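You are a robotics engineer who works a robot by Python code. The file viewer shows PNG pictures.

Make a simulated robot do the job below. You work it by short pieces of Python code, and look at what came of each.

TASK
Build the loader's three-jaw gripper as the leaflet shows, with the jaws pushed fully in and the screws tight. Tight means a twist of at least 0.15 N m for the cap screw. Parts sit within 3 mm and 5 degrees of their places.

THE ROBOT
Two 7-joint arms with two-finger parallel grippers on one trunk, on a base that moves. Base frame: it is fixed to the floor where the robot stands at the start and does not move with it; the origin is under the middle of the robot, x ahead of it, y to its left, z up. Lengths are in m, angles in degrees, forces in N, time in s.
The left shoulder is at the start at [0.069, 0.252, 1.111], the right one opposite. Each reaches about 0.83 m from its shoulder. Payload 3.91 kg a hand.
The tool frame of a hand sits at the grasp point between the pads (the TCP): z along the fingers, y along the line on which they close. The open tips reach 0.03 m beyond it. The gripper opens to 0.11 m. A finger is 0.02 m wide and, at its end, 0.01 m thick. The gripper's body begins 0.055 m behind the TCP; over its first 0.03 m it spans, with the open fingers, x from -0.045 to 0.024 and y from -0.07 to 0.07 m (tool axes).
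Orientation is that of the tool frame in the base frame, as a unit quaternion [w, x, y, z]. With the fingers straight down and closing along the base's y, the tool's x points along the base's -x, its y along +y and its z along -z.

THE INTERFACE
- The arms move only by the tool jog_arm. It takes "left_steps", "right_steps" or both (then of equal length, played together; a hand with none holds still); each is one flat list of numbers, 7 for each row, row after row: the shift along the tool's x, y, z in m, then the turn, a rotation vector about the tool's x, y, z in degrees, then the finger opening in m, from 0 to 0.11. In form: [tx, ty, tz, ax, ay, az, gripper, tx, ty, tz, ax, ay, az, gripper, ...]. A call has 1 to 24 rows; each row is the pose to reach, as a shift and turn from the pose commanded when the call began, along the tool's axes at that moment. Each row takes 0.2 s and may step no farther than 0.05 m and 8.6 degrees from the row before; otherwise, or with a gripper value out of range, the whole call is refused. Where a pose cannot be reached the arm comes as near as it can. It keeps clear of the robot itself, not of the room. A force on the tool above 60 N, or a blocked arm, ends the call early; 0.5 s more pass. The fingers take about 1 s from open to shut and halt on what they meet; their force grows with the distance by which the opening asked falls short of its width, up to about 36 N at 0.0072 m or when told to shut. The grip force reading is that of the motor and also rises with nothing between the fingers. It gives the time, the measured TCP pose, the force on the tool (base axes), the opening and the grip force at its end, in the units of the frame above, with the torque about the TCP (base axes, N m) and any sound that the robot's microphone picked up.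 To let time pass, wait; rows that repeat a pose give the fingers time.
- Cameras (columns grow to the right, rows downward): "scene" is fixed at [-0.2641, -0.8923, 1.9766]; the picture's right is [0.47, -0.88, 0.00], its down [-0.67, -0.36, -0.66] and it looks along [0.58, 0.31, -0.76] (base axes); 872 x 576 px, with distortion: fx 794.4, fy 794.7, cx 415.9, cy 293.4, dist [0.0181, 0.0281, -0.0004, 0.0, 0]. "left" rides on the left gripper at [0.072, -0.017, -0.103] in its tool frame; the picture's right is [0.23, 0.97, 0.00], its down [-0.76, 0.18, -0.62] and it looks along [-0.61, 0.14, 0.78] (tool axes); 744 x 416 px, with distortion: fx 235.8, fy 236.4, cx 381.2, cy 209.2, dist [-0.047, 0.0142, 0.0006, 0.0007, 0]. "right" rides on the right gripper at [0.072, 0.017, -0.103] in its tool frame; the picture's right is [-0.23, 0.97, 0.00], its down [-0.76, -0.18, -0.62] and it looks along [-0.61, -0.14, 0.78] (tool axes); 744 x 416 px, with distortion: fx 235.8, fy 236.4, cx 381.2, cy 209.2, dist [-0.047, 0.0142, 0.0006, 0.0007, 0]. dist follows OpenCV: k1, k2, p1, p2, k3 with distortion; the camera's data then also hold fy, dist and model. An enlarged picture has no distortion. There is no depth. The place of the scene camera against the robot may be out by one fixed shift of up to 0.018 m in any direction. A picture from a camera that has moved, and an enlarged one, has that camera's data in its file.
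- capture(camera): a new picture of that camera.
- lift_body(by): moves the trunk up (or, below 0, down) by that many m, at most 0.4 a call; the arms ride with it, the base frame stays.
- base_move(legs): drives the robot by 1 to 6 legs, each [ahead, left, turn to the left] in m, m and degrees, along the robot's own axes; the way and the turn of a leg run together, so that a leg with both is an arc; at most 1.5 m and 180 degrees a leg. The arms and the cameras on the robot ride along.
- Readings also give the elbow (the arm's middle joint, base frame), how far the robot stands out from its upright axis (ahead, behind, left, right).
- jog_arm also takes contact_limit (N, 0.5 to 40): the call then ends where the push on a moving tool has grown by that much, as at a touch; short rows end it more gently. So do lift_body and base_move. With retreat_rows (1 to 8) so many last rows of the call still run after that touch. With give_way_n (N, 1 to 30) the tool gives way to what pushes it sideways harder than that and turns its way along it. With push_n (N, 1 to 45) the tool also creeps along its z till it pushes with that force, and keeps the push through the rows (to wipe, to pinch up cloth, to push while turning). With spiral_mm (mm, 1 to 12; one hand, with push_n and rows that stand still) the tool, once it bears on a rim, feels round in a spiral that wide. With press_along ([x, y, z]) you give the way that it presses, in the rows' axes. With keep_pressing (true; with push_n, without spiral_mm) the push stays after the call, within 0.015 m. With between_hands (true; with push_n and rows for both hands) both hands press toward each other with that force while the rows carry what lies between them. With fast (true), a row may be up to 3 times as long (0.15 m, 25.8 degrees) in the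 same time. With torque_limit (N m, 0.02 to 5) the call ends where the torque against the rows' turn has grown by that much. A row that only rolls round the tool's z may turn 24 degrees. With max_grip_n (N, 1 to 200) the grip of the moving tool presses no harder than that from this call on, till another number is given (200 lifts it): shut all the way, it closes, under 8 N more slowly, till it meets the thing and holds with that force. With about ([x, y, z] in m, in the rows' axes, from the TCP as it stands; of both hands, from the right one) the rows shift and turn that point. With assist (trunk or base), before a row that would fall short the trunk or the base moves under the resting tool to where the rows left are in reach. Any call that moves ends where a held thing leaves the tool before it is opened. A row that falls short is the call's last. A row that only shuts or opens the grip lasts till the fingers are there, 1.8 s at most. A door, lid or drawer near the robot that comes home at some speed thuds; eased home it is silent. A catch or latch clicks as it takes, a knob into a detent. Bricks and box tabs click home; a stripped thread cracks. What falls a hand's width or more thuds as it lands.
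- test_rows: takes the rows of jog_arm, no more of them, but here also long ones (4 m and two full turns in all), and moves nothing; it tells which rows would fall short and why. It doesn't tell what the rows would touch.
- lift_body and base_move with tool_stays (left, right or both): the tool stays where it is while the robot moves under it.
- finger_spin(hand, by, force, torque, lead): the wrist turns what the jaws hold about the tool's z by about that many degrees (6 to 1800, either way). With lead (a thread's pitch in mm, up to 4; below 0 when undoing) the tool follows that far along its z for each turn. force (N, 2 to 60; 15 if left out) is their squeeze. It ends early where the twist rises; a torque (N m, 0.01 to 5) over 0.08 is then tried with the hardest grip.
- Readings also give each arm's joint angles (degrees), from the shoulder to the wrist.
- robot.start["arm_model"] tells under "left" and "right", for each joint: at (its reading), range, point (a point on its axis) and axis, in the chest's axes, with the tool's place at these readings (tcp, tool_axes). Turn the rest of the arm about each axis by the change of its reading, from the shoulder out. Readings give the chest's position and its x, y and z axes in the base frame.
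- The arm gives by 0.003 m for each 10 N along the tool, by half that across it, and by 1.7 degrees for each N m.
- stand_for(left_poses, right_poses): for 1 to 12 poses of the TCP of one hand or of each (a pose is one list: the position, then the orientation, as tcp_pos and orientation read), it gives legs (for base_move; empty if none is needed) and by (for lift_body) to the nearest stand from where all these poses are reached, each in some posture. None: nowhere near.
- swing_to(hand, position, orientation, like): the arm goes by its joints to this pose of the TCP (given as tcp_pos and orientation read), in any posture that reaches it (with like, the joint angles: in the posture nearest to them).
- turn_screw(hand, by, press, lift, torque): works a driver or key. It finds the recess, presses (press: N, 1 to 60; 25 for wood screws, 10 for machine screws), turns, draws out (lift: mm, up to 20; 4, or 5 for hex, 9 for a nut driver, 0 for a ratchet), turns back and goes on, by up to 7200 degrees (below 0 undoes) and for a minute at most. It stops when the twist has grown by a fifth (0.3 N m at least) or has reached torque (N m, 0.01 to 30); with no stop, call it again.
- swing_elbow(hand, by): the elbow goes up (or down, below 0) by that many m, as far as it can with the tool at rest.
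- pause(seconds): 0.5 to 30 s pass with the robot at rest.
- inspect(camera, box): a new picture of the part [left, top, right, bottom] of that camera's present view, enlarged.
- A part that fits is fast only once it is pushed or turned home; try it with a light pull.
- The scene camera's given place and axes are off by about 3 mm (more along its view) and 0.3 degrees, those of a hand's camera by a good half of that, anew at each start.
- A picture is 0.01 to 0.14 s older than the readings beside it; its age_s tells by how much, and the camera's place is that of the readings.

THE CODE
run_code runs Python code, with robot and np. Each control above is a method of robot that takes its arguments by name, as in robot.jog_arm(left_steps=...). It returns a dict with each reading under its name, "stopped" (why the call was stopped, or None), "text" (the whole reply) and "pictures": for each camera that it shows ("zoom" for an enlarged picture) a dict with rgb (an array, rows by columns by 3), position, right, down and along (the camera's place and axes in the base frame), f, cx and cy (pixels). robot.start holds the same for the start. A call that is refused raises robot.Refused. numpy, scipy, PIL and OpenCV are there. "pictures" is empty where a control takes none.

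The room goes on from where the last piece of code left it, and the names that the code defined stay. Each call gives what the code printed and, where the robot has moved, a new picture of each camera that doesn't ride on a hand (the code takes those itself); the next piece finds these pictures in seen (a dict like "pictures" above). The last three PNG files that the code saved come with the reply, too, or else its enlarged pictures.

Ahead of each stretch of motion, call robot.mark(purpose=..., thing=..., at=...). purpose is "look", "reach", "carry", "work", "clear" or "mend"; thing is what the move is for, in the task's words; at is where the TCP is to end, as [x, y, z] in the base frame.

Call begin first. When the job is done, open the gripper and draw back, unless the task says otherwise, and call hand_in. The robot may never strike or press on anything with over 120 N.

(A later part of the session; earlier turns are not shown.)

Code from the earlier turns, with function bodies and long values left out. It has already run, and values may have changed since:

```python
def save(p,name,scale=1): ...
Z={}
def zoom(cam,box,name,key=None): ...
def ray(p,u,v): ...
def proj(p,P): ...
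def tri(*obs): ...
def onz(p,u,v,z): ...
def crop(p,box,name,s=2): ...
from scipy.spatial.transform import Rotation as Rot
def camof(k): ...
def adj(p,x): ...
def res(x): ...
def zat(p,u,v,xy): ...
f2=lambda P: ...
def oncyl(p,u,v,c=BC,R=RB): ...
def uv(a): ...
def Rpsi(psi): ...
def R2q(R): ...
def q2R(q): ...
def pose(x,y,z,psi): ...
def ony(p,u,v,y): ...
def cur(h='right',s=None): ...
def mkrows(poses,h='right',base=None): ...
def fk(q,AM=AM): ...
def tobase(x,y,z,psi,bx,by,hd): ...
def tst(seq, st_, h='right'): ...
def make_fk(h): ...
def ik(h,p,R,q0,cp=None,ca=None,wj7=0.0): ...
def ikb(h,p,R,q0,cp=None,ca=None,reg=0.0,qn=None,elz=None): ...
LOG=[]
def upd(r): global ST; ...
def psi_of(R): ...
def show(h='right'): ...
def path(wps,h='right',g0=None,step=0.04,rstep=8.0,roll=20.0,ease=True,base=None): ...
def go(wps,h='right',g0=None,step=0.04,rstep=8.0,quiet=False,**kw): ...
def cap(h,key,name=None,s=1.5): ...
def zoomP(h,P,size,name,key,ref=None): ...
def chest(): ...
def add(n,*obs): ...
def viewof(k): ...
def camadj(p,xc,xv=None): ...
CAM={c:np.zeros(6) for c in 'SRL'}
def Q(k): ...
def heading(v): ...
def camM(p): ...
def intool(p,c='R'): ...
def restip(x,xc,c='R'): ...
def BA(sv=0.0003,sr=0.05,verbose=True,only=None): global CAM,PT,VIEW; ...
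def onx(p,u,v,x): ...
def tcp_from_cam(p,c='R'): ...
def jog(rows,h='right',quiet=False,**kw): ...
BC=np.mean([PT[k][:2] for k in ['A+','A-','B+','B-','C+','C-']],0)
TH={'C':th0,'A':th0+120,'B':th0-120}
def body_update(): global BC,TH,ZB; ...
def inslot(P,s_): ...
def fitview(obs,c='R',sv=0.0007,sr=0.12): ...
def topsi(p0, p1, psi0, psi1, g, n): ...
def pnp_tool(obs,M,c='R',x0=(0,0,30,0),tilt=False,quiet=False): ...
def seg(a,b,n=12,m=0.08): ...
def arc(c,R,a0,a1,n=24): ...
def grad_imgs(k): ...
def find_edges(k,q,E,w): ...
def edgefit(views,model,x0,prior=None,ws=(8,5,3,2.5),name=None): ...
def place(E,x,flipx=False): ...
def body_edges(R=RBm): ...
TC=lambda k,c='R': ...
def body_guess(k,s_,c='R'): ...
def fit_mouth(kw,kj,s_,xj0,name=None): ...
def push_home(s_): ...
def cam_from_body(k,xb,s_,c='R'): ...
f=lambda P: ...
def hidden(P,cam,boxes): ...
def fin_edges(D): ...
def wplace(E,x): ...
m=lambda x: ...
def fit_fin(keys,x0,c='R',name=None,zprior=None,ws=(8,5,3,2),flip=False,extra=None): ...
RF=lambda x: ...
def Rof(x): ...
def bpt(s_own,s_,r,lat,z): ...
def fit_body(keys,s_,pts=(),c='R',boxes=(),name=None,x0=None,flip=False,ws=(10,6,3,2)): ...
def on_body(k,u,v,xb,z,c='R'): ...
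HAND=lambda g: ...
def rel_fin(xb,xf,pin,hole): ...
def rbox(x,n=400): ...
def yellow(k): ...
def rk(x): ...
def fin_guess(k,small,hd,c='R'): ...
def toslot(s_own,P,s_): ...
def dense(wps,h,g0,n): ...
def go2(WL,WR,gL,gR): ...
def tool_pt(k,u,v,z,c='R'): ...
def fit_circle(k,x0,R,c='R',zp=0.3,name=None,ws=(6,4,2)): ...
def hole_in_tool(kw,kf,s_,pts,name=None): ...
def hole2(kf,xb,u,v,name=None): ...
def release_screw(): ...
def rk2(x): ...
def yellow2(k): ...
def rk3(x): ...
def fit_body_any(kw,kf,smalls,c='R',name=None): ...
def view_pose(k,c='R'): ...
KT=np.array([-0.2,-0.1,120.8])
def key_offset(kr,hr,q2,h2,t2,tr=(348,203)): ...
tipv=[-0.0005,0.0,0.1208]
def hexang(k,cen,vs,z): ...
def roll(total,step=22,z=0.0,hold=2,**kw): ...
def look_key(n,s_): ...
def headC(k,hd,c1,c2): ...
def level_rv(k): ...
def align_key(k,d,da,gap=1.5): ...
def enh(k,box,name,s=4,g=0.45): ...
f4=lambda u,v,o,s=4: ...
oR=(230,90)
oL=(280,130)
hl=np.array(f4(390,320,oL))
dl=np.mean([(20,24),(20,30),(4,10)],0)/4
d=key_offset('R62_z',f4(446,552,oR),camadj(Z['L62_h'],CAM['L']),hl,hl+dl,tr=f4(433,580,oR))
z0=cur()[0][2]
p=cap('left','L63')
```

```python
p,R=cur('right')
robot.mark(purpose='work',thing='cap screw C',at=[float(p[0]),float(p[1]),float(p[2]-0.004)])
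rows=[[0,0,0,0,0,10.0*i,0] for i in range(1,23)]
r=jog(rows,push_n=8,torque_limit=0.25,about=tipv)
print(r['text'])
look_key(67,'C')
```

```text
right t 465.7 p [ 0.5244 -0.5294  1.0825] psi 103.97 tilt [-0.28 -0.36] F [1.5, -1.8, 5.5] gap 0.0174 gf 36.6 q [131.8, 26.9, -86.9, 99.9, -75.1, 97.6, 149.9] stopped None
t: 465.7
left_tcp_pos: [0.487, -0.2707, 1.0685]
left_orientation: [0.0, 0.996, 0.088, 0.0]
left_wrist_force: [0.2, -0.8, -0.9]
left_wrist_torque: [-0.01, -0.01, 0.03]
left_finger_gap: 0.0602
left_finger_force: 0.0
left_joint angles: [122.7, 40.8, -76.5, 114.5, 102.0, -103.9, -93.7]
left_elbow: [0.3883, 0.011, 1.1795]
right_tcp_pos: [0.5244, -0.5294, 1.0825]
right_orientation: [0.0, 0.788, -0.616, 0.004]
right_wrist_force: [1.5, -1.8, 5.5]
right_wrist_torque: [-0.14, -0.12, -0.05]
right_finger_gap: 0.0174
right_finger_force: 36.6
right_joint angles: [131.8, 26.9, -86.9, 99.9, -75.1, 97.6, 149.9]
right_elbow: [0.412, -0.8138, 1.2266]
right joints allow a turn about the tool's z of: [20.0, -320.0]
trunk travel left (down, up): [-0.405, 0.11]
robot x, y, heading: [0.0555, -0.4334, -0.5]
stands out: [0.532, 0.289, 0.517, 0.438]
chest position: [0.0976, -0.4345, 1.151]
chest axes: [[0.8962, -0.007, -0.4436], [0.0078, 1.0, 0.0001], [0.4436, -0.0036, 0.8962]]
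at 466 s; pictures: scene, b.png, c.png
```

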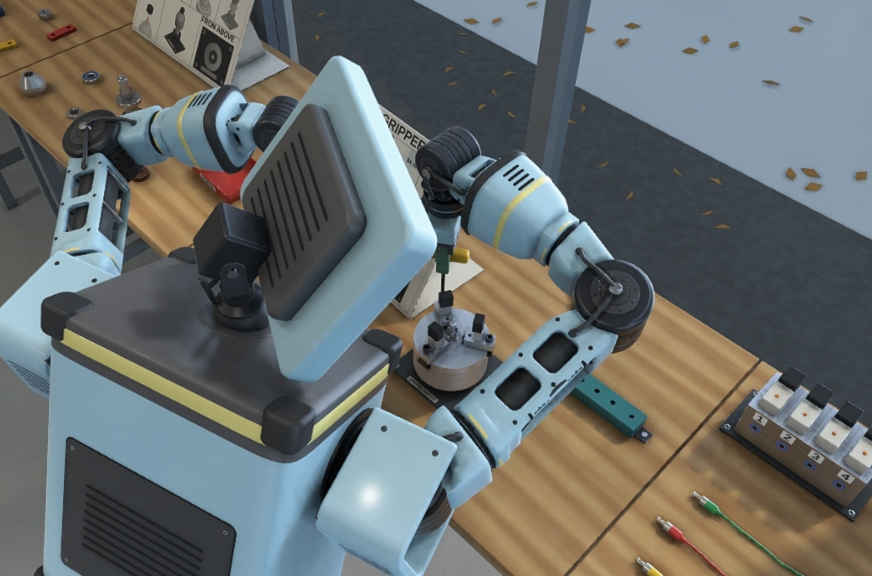

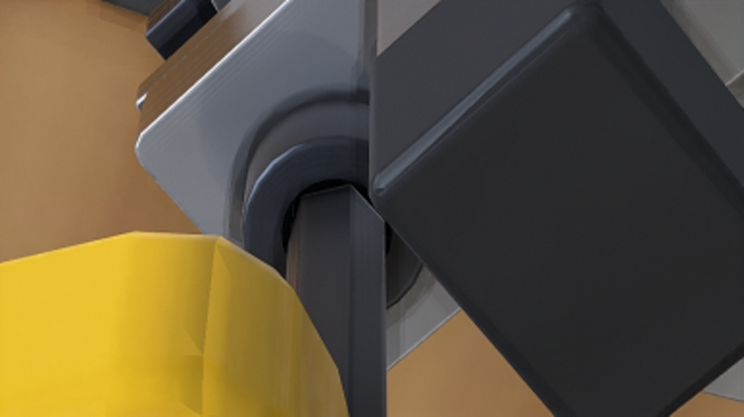

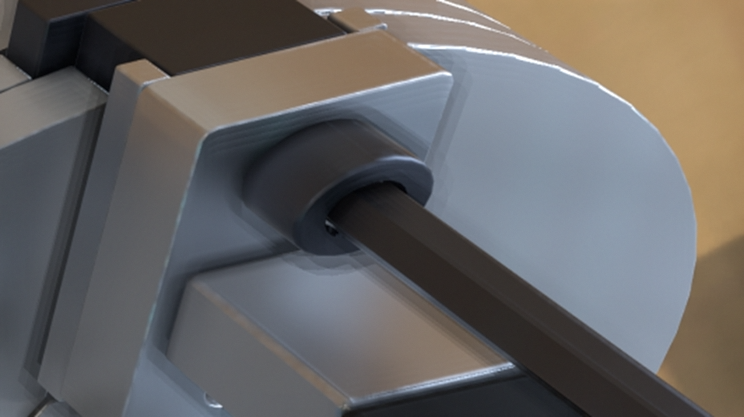

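```python
from PIL import Image
a=Z['L66_h']['rgb']; b=Z['L67_h']['rgb']
def big(im,box,s=3,g=0.6):
    x0,y0,x1,y1=box; c=im[y0:y1,x0:x1].astype(float)/255
    c=(np.clip(c*1.8,0,1)**g*255).astype(np.uint8)
    return np.array(Image.fromarray(c).resize(((x1-x0)*s,(y1-y0)*s),Image.BICUBIC))
box=(220,90,470,280)
Image.fromarray(np.vstack([big(a,box),big(b,box)])).save('a.png')
box=(220,70,470,330)
Image.fromarray(np.hstack([big(Z['R66_z']['rgb'],box,2),big(Z['R67_z']['rgb'],box,2)])).save('b.png')
zoom('scene',[400,280,520,360],'c.png','S67_z')
```

```text
at 466 s; pictures: a.png, b.png, c.png
```

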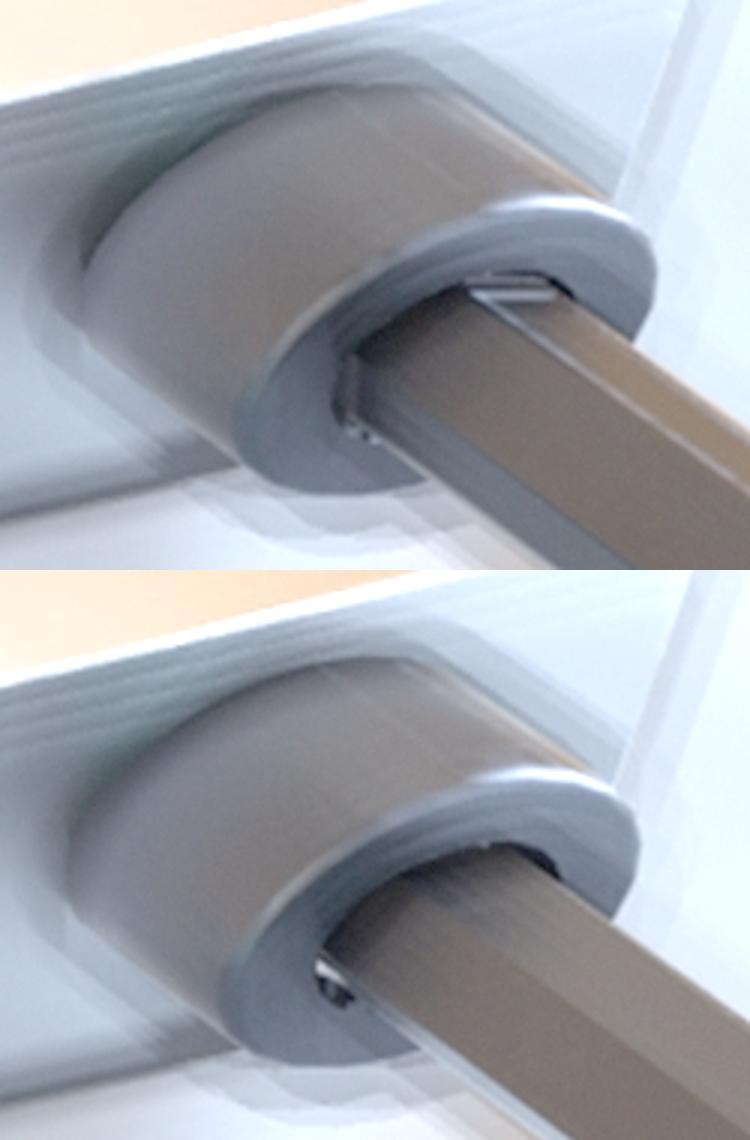

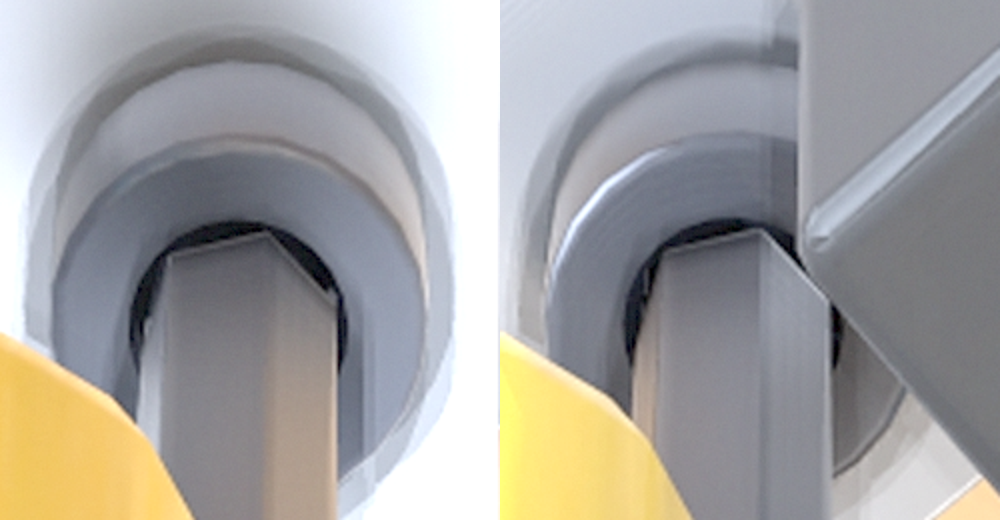

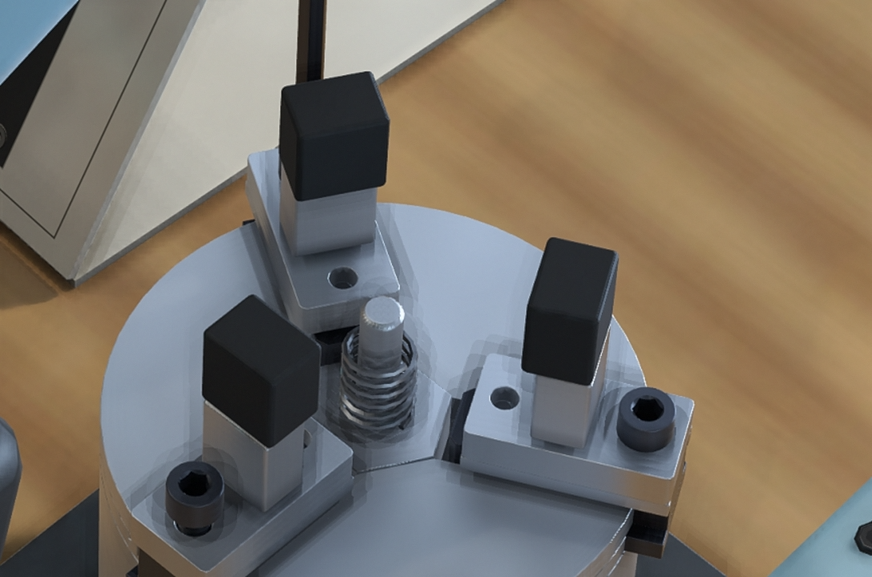

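```python
p,R=cur('right')
robot.mark(purpose='work',thing='cap screw C',at=[float(p[0]),float(p[1]),float(p[2]+0.006)])
rows=[[0,0,-0.004,0,0,0,0],[0,0,-0.0065,0,0,0,0]]+[[0,0,-0.0065,0,0,-20.0*i,0] for i in range(1,13)]
rows+= [rows[-1]]
r=jog(rows,about=tipv)
look_key(68,'C')
```

```text
right t 469.3 p [ 0.5233 -0.5286  1.0872] psi -16.10 tilt [-0.02 -0.11] F [0.0, 0.1, -1.2] gap 0.0174 gf 36.0 q [119.4, 24.5, -70.7, 99.7, -83.5, 109.9, -87.6] stopped None
at 469 s; pictures: scene, b.png, c.png
```

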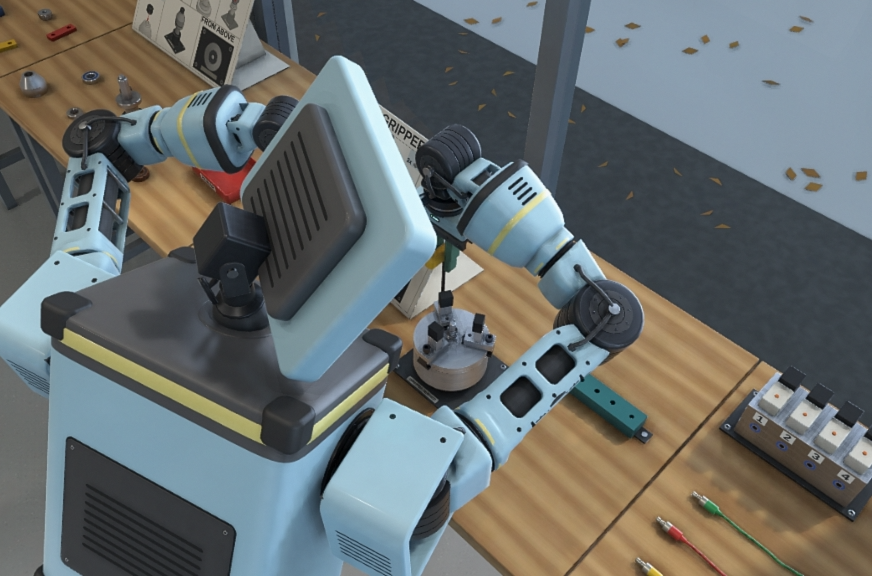

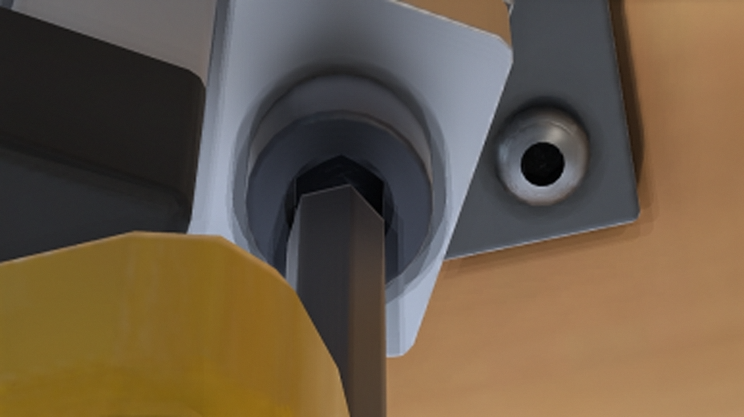

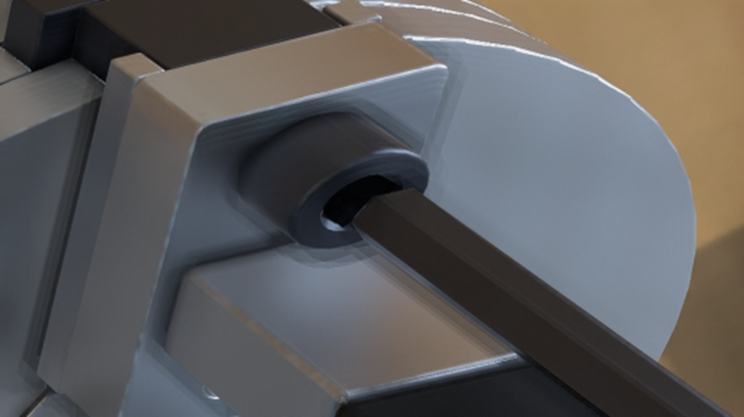

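```python
p,R=cur('right')
robot.mark(purpose='work',thing='cap screw C',at=[float(p[0]),float(p[1]),float(p[2]-0.007)])
r=upd(robot.turn_screw(hand='right',by=600,press=10,lift=5,torque=0.3))
print(r['text'][-900:]); show()
look_key(69,'C')
```

```text
]
left_orientation: [0.0, 0.996, 0.088, 0.0]
left_wrist_force: [-0.4, -0.1, -0.3]
left_wrist_torque: [0.02, 0.0, -0.03]
left_finger_gap: 0.0602
left_finger_force: 0.1
left_joint angles: [122.4, 40.8, -76.6, 114.5, 101.8, -103.7, -93.7]
left_elbow: [0.3891, 0.0103, 1.1781]
right_tcp_pos: [0.5252, -0.5294, 1.0801]
right_orientation: [-0.001, 1.0, -0.016, 0.004]
right_wrist_force: [1.1, -1.0, -0.2]
right_wrist_torque: [-0.03, -0.02, 0.01]
right_finger_gap: 0.0174
right_finger_force: 35.7
right_joint angles: [122.7, 26.1, -76.6, 100.3, -81.5, 104.7, 77.4]
right_elbow: [0.4212, -0.8079, 1.1844]
trunk travel left (down, up): [-0.407, 0.108]
robot x, y, heading: [0.0556, -0.4334, -0.6]
stands out: [0.572, 0.288, 0.517, 0.44]
chest position: [0.0971, -0.4345, 1.1524]
chest axes: [[0.8977, -0.0071, -0.4406], [0.0079, 1.0, 0.0], [0.4406, -0.0035, 0.8977]]
turned: 139.0
stopped: the twist has grown
right t 484.1 p [ 0.5252 -0.5294  1.0801] psi 178.17 tilt [ 0.11 -0.46] F [1.1, -1.0, -0.2] gap 0.0174 gf 35.7 q [122.7, 26.1, -76.6, 100.3, -81.5, 104.7, 77.4] stopped the twist has grown
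at 484 s; pictures: scene, b.png, c.png
```

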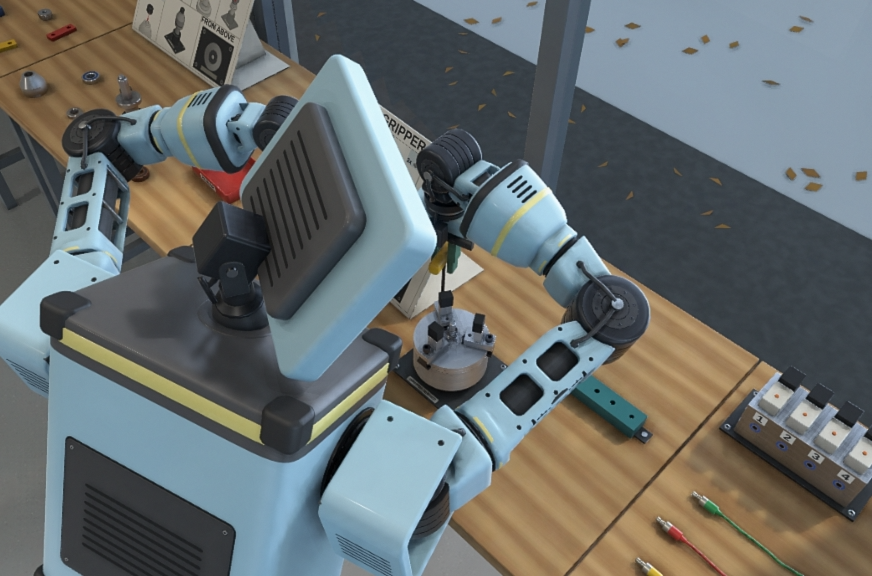

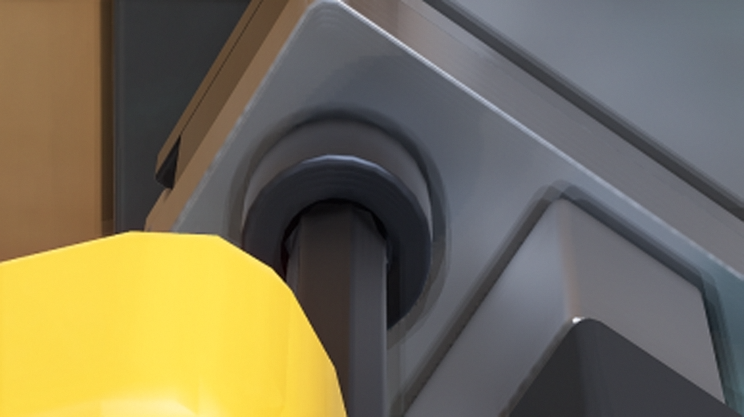

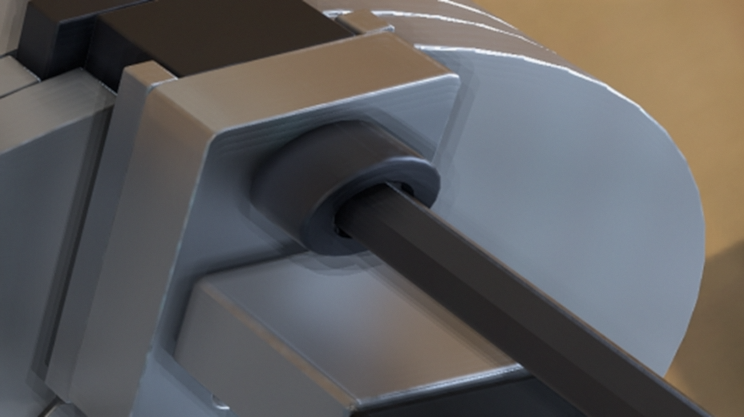

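```python
p,R=cur('right')
tA=np.array([0.4203,-0.5525])
robot.mark(purpose='reach',thing='cap screw A',at=[0.4203,-0.5525,1.096])
ps=psi_of(R)-360
r=go([((p[0],p[1],p[2]+0.012),R,0),
      ((p[0],p[1],1.132),ps+25,0),
      ((*(0.5*p[:2]+0.5*tA),1.140),ps+80,0),
      ((*tA,1.132),-40,0),
      ((*tA,1.102),-17.5,0),
      ((*tA,1.097),-17.5,0),((*tA,1.097),-17.5,0)],'right',g0=0)
look_key(70,'A')
```

```text
right t 489.5 p [ 0.4218 -0.5533  1.0961] psi -17.72 tilt [ 0.11 -0.02] F [-1.2, 0.7, -0.3] gap 0.0174 gf 35.9 q [128.2, 34.4, -76.2, 121.8, -70.2, 101.8, -72.0] stopped None
at 490 s; pictures: scene, b.png, c.png
```

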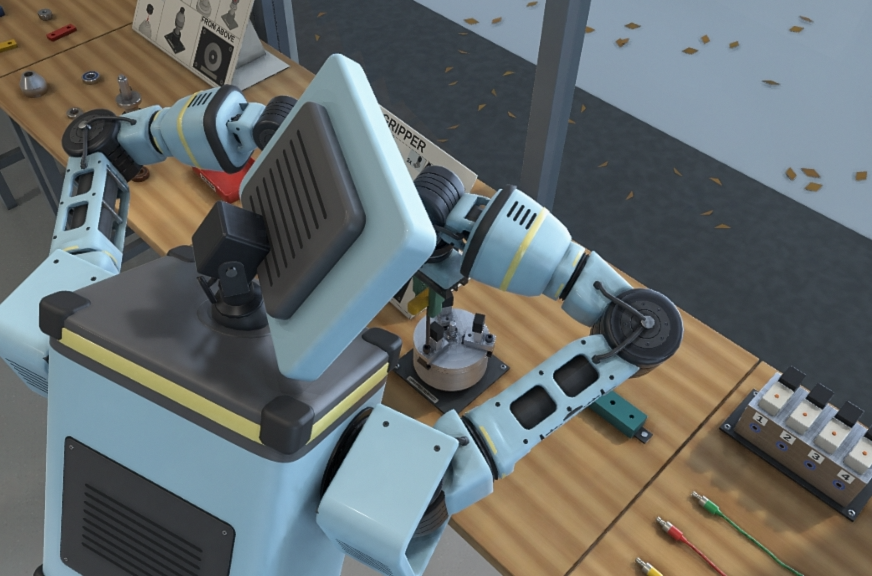

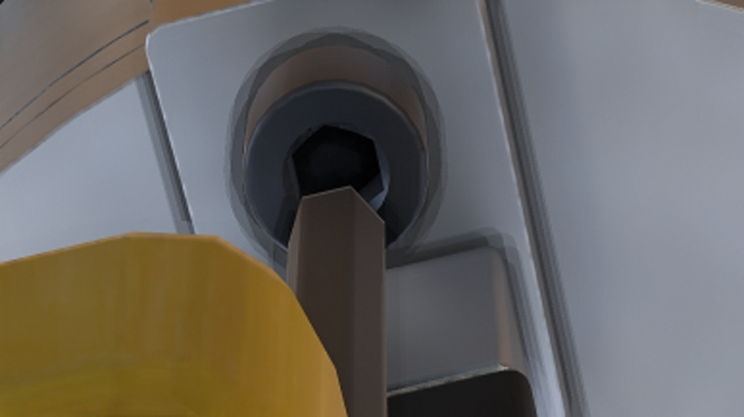

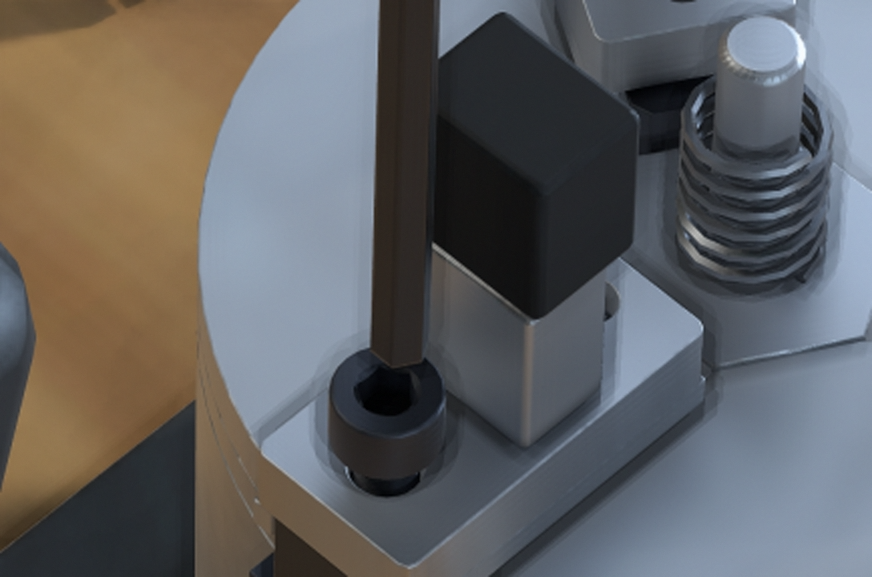

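```python
q2=camadj(Z['S_70'],CAM['S'])
d=key_offset('R70_z',(338,170),q2,(386,388),(399,348),tr=(338,235))
da=hexang('R70_z',(338,170),[(324,124),(373,139),(390,182),(288,155)],0.1208+d[2]/1000)
```

```text
head-tip in tool [1.9246 0.3863 6.2283] [np.float64(0.3), np.float64(0.3)] [np.float64(0.0), np.float64(0.0)] tilt [-0.01 -0.06]
socket [56.2  1.8 55.9 59.6] turn by 28.887916830801473
at 490 s; pictures: none, as the robot has not moved
```

```python
p,R=cur('right')
robot.mark(purpose='reach',thing='cap screw A',at=[0.420,-0.5523,1.095])
align_key('R70_z',d,da-60,gap=5.0)
look_key(71,'A')
```

```text
right t 491.2 p [ 0.4198 -0.5531  1.0966] psi 13.33 tilt [0.23 0.03] F [-0.2, -0.6, -1.2] gap 0.0174 gf 36.0 q [124.3, 33.4, -71.9, 122.0, -71.6, 104.9, -101.7] stopped None
at 491 s; pictures: scene, b.png, c.png
```

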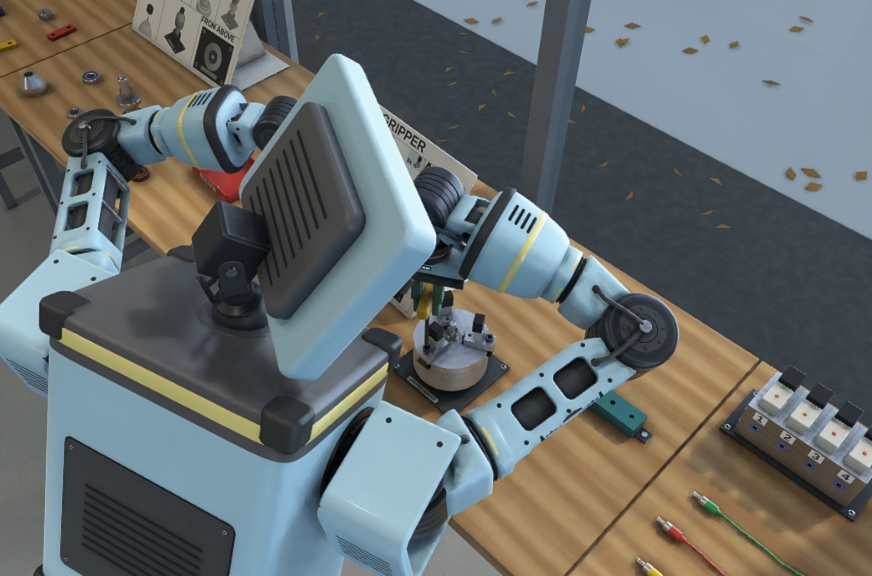

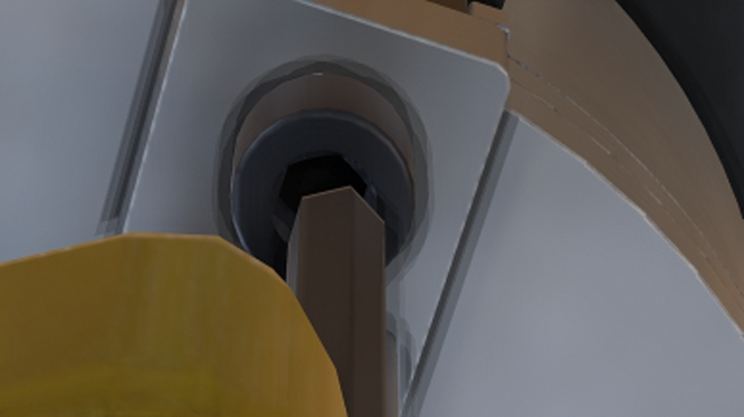

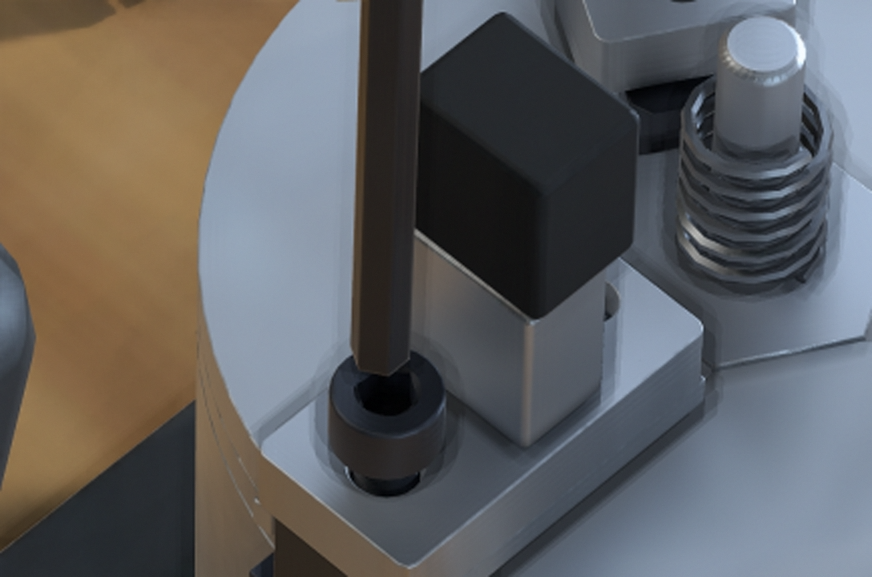

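```python
q2=camadj(Z['S_71'],CAM['S'])
d=key_offset('R71_z',(324,200),q2,(386,388),(381,353),tr=(338,235))
if np.hypot(d[0],d[1])<1.3:
    p,R=cur('right')
    robot.mark(purpose='work',thing='cap screw A',at=[float(p[0]),float(p[1]),1.080])
    r=upd(robot.turn_screw(hand='right',by=2400,press=10,lift=5,torque=0.3))
    print(r['text'][-200:]); show()
    look_key(72,'A')
```

```text
head-tip in tool [ 0.8511 -0.8539  5.0771] [np.float64(0.2), np.float64(0.2)] [np.float64(0.2), np.float64(0.2)] tilt [0.16 0.07]
, -0.4334, -0.5]
stands out: [0.529, 0.291, 0.516, 0.484]
chest position: [0.0999, -0.4338, 1.1458]
chest axes: [[0.8927, -0.007, -0.4507], [0.0078, 1.0, 0.0], [0.4507, -0.0036, 0.8927]]
turned: 574.0
right t 547.8 p [ 0.4203 -0.5535  1.0925] psi 133.48 tilt [-0.38 -0.59] F [0.1, 0.8, -0.4] gap 0.0174 gf 35.6 q [147.1, 35.2, -95.0, 122.0, -63.0, 88.2, 131.2] stopped None
at 548 s; pictures: scene, b.png, c.png
```

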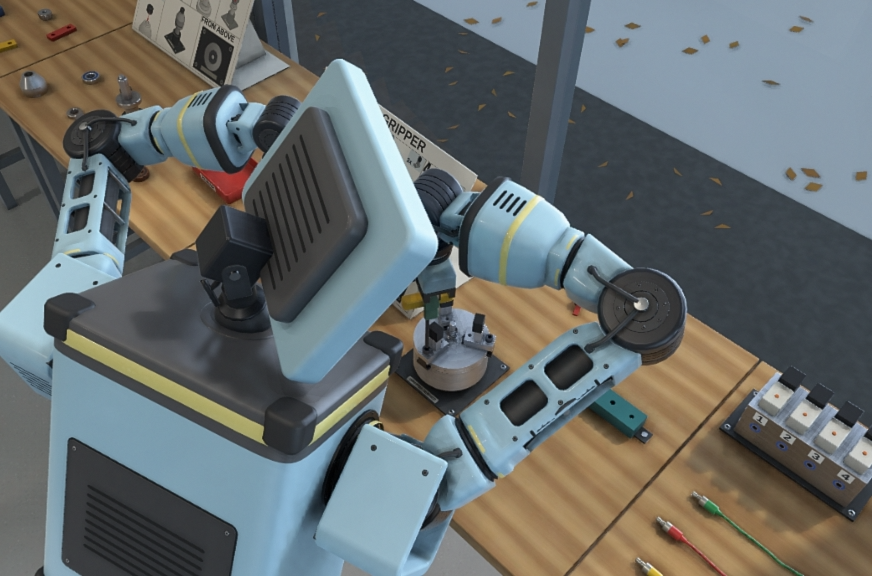

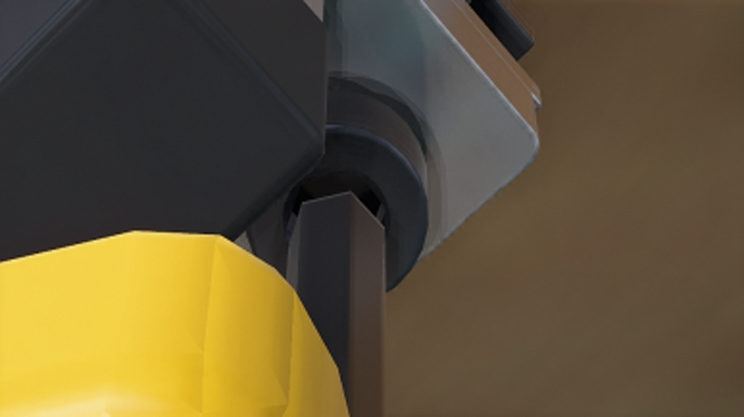

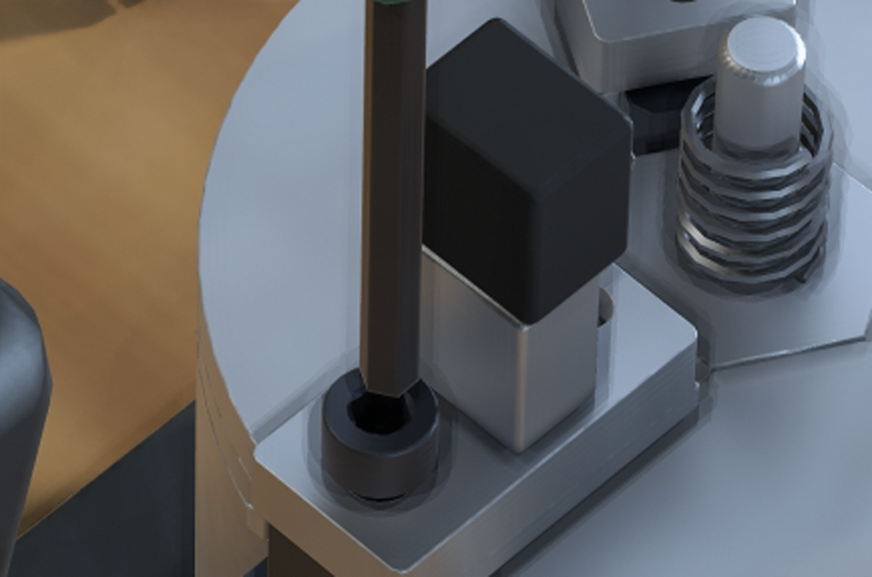

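```python
q2=camadj(Z['S_72'],CAM['S'])
d=key_offset('R72_z',(335,215),q2,(380,410),(390,375),tr=(337,241))
print(np.degrees(level_rv('R72_z').as_rotvec()))
Image.fromarray(big(Z['R72_z']['rgb'],(220,100,470,320),3,0.45)).save('a.png')
Image.fromarray(big(Z['S_72']['rgb'],(290,330,490,520),4,0.6)).save('b.png')
```

```text
head-tip in tool [-0.7785 -0.4625  6.9996] [np.float64(0.4), np.float64(0.4)] [np.float64(0.2), np.float64(0.2)] tilt [-0.34 -0.52]
[-0.155  -0.6427  0.0009]
at 548 s; pictures: a.png, b.png
```

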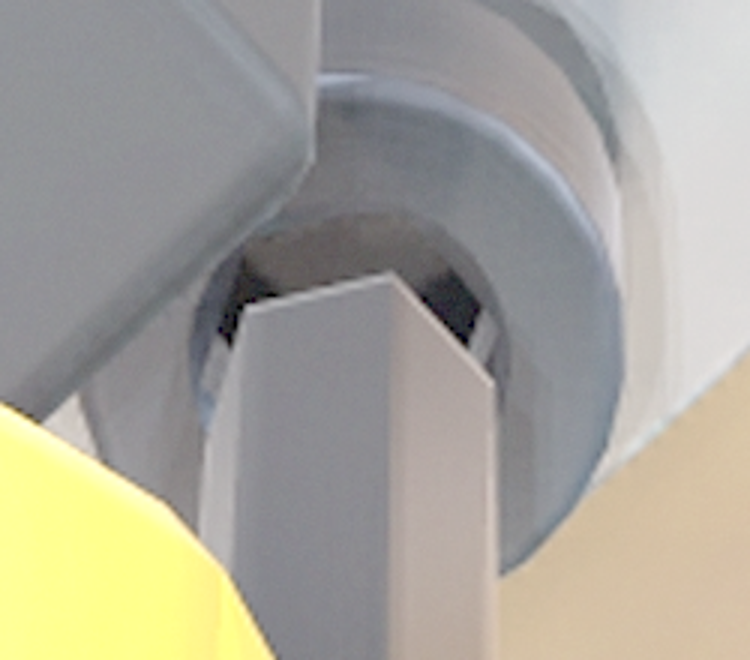

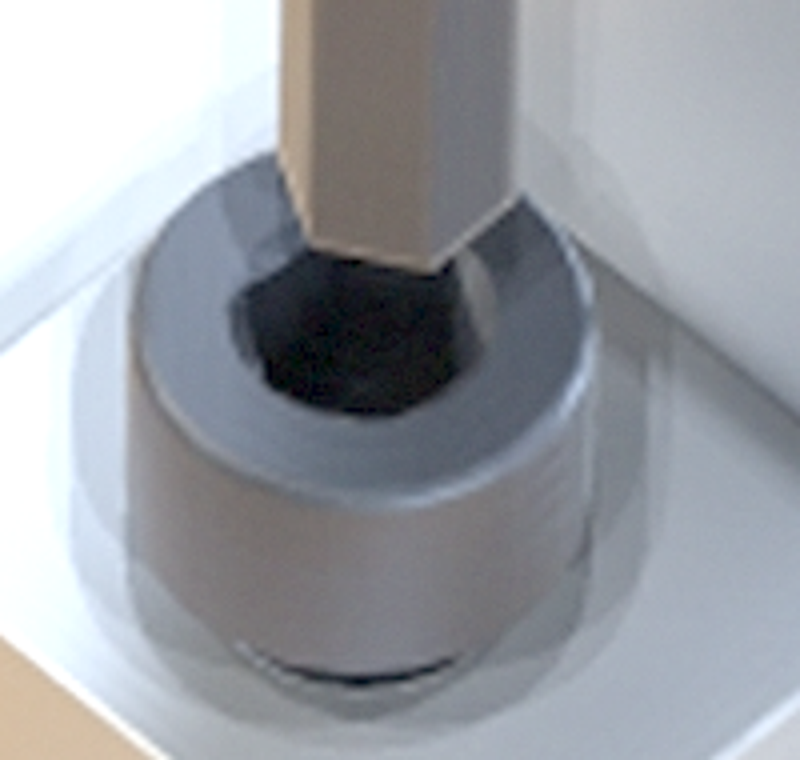

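```python
tipv=[-0.00095,0.0,0.1208]
L=level_rv('R72_z')
def rv(a): return list(np.degrees((L*Rot.from_euler('z',a,degrees=True)).as_rotvec()))
# rotation vectors beyond 180 deg: build them unwrapped
def rvu(a):
    v=np.array(rv(a)); n=np.linalg.norm(v)
    if abs(a)>180 and np.sign(v[2])!=np.sign(a): v=-v/n*(360-n)
    return list(v)
sh=[-0.0008,-0.0004,0.0015]
rows=[[*sh,*rv(0),0]]+[[*sh,*rvu(-a),0] for a in np.linspace(0,240,12)[1:]]
rows+=[rows[-1]]
print(np.round(np.array(rows)[:,3:6],2))
p,R=cur('right')
robot.mark(purpose='work',thing='cap screw A',at=[float(p[0]),float(p[1]),1.091])
r=jog(rows,about=tipv)
look_key(73,'A')
```

```text
[[  -0.16   -0.64    0.  ]
 [  -0.03   -0.66  -21.82]
 [   0.1    -0.67  -43.64]
 [   0.23   -0.66  -65.45]
 [   0.37   -0.63  -87.27]
 [   0.51   -0.58 -109.09]
 [   0.65   -0.51 -130.91]
 [   0.81   -0.41 -152.72]
 [   0.97   -0.28 -174.54]
 [   1.14   -0.11 -196.36]
 [   1.33    0.13 -218.18]
 [   1.53    0.45 -239.99]
 [   1.53    0.45 -239.99]]
right t 550.9 p [ 0.4209 -0.5527  1.0894] psi 13.89 tilt [0.11 0.01] F [0.2, -0.6, -1.2] gap 0.0174 gf 36.4 q [120.5, 32.2, -67.7, 122.3, -73.2, 108.6, -100.8] stopped None
at 551 s; pictures: scene, b.png, c.png
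```

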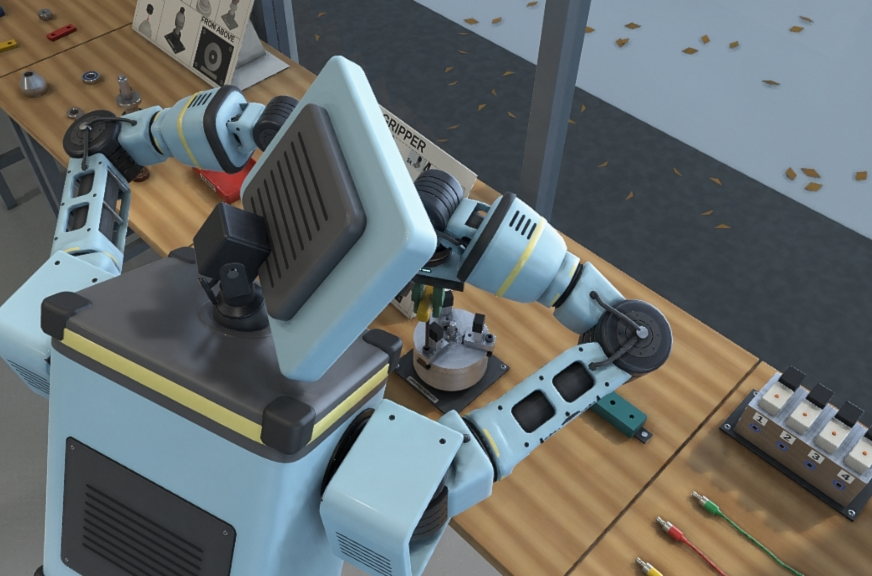

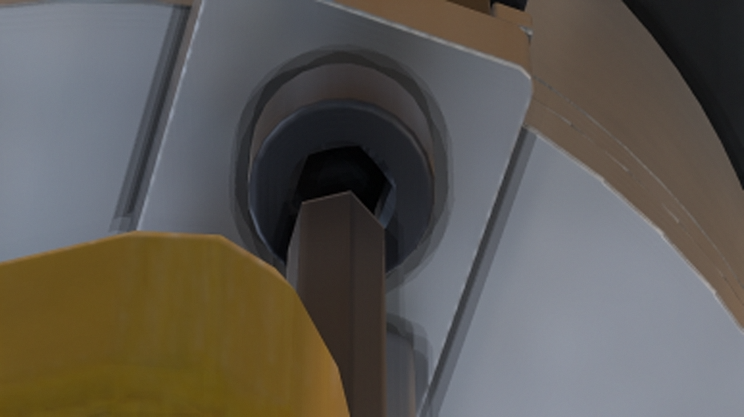

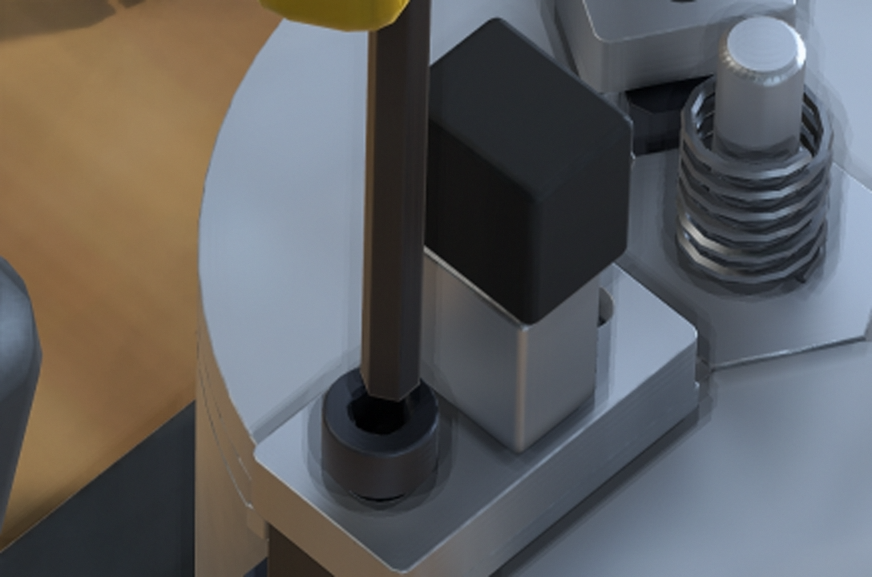

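```python
q2=camadj(Z['S_73'],CAM['S'])
d=key_offset('R73_z',(343,190),q2,(380,410),(391,380),tr=(337,241))
p,R=cur('right')
robot.mark(purpose='work',thing='cap screw A',at=[float(p[0]),float(p[1]),1.080])
if np.hypot(d[0],d[1])>0.8:
    row=[d[0]/1000,d[1]/1000,min(0,(d[2]-4.5))/1000,0,0,0,0]
    jog([row,row])
    zoom('right',[365,112,400,142],'a.png','R74_z'); zoom('scene',[400,320,460,360],'c.png','S_74')
```

```text
head-tip in tool [2.2486 0.8253 2.9875] [np.float64(0.6), np.float64(0.6)] [np.float64(0.5), np.float64(0.5)] tilt [-0.05 -0.06]
right t 551.8 p [ 0.416  -0.5521  1.091 ] psi 13.89 tilt [0.11 0.01] F [-0.4, -0.4, -1.0] gap 0.0174 gf 36.1 q [122.9, 32.8, -69.6, 122.6, -71.9, 106.8, -100.8] stopped None
at 552 s; pictures: scene, a.png, c.png
```

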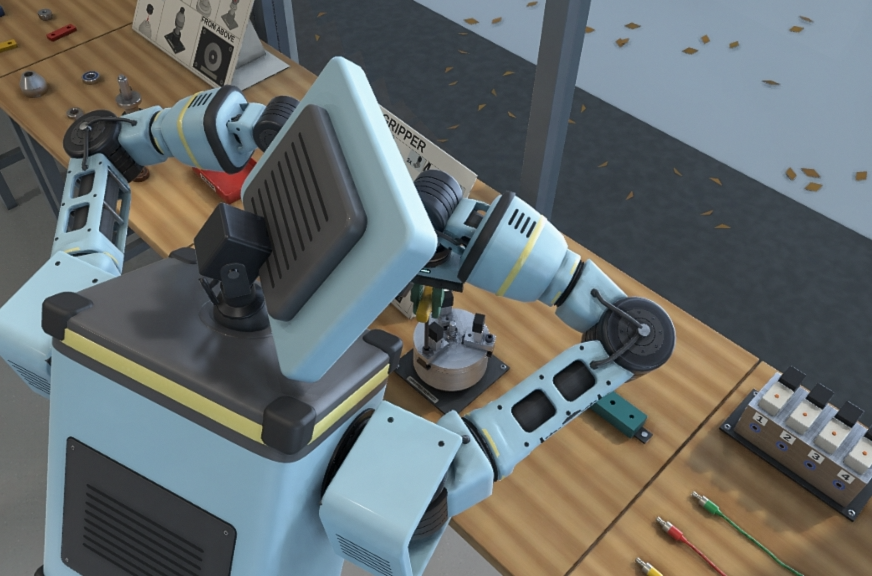

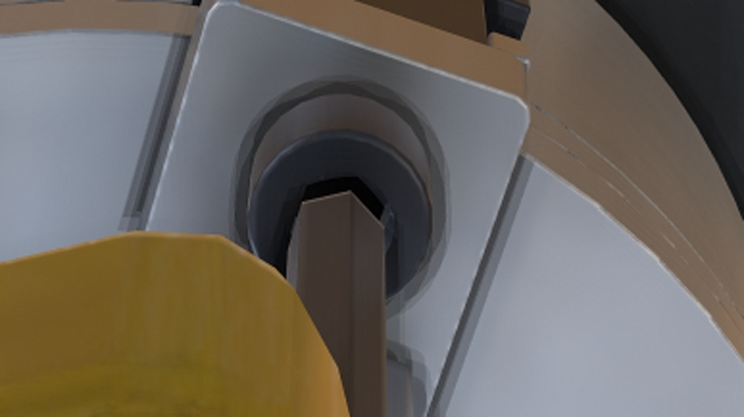

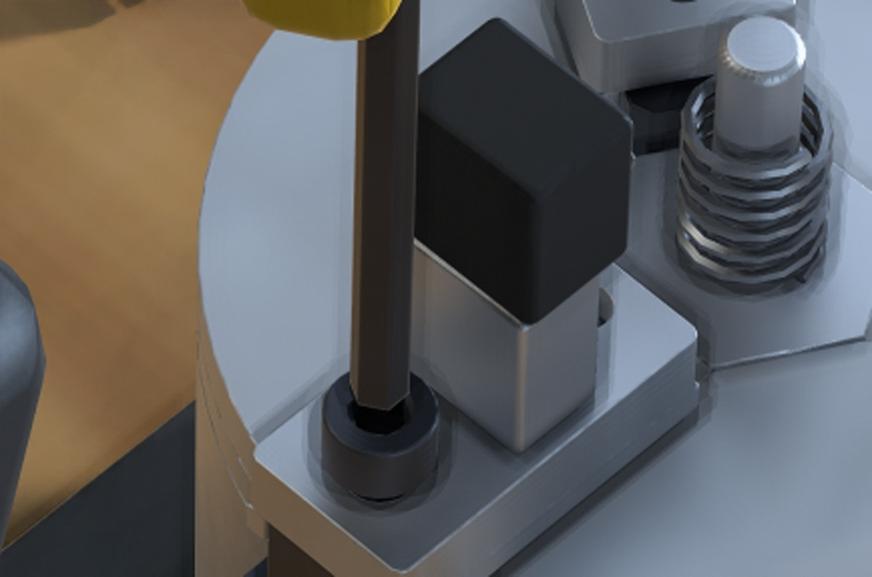

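```python
q2=camadj(Z['S_74'],CAM['S'])
d=key_offset('R74_z',(341,221),q2,(380,410),(380,388),tr=(337,241))
p,R=cur('right')
robot.mark(purpose='work',thing='cap screw A',at=[float(p[0]),float(p[1]),1.080])
r=upd(robot.turn_screw(hand='right',by=1800,press=10,lift=5,torque=0.3))
print(r['text'][-120:]); show()
look_key(75,'A')
```

```text
head-tip in tool [-0.3349  0.111   4.5878] [np.float64(0.8), np.float64(0.8)] [np.float64(0.7), np.float64(0.7)] tilt [-0.02 -0.11]
6, -0.4351, 1.1547]
chest axes: [[0.8996, -0.007, -0.4367], [0.0078, 1.0, 0.0], [0.4367, -0.0034, 0.8996]]
turned: 524.0
right t 604.2 p [ 0.4217 -0.5533  1.0885] psi 134.97 tilt [-0.28 -0.38] F [0.1, 0.8, -1.0] gap 0.0174 gf 35.6 q [141.4, 35.6, -92.2, 122.6, -66.1, 89.9, 131.2] stopped None
at 604 s; pictures: scene, b.png, c.png
```

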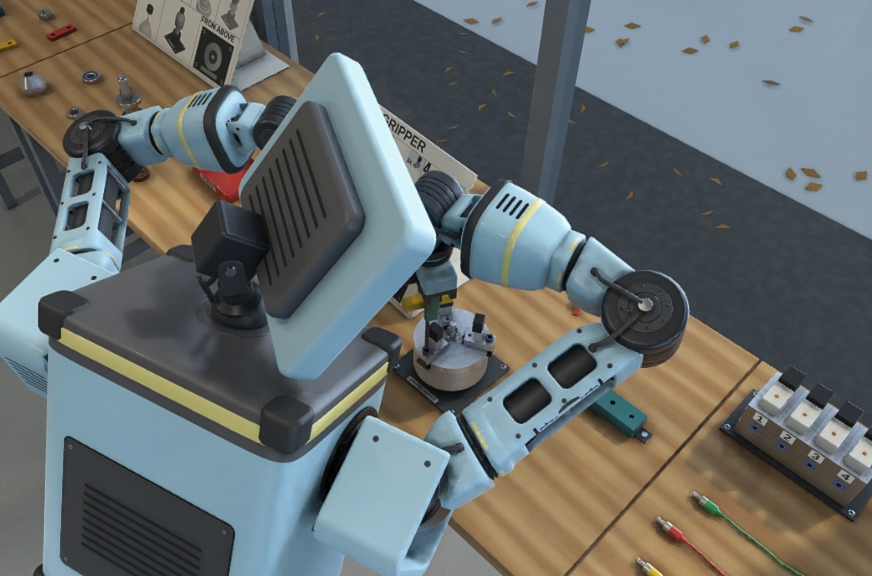

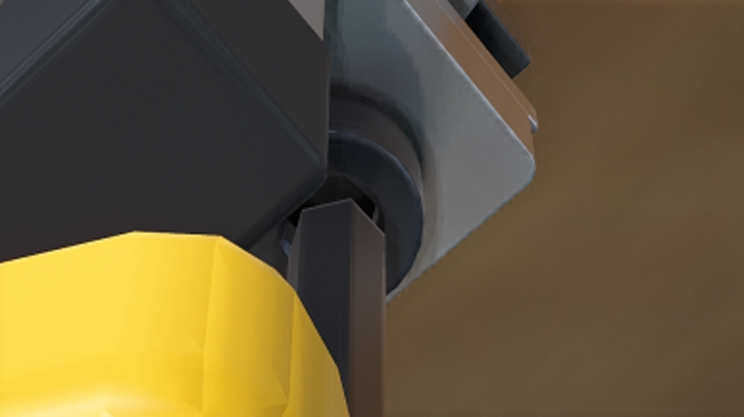

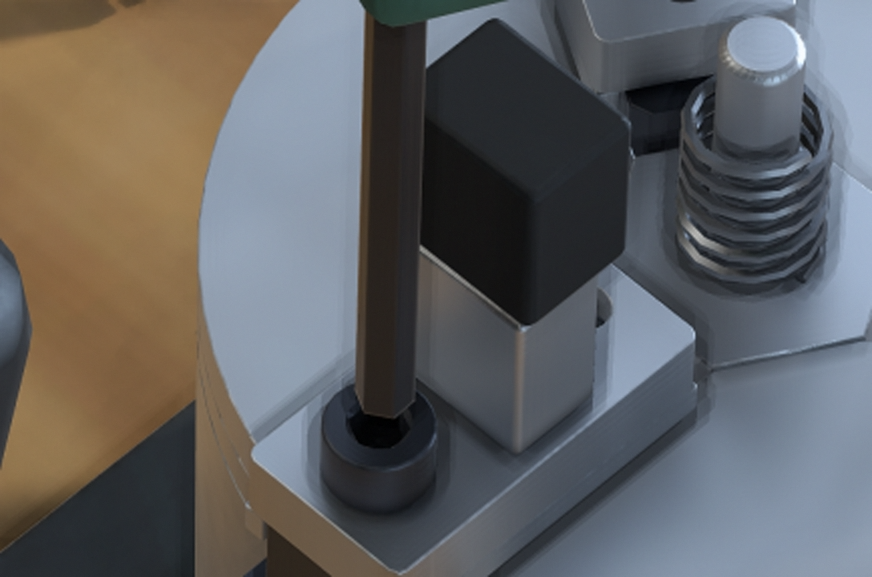

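```python
q2=camadj(Z['S_75'],CAM['S'])
d=key_offset('R75_z',(332,223),q2,(379,425),(386,395),tr=(337,248))
tipv=[-0.00145,0.0,0.1208]
L=level_rv('R75_z'); print(np.degrees(L.as_rotvec()))
# residual seen last time, given in the final tool frame
res=Rot.from_euler('z',-240,degrees=True).apply([0.0017,0.0007,0])
sh=np.array([d[0]/1000,d[1]/1000,0.0]); 
rows=[[*sh,*rv(0),0]]
A=np.linspace(0,240,12)[1:]
rows+=[[*sh,*rvu(-a),0] for a in A]
rows+=[[*(sh+res),*rvu(-240),0]]*2
p,R=cur('right')
robot.mark(purpose='work',thing='cap screw A',at=[float(p[0]),float(p[1]),1.088])
r=jog(rows,about=tipv)
look_key(76,'A')
```

```text
head-tip in tool [-0.4633 -0.5628  6.2102] [np.float64(0.1), np.float64(0.1)] [np.float64(0.0), np.float64(0.0)] tilt [-0.29 -0.27]
[-0.029  -0.4324  0.0001]
right t 607.3 p [ 0.4192 -0.5528  1.0887] psi 15.29 tilt [-0.08 -0.24] F [-0.2, -0.2, -1.1] gap 0.0174 gf 36.3 q [123.0, 33.4, -71.7, 123.2, -72.7, 105.1, -102.8] stopped None
at 607 s; pictures: scene, b.png, c.png
```

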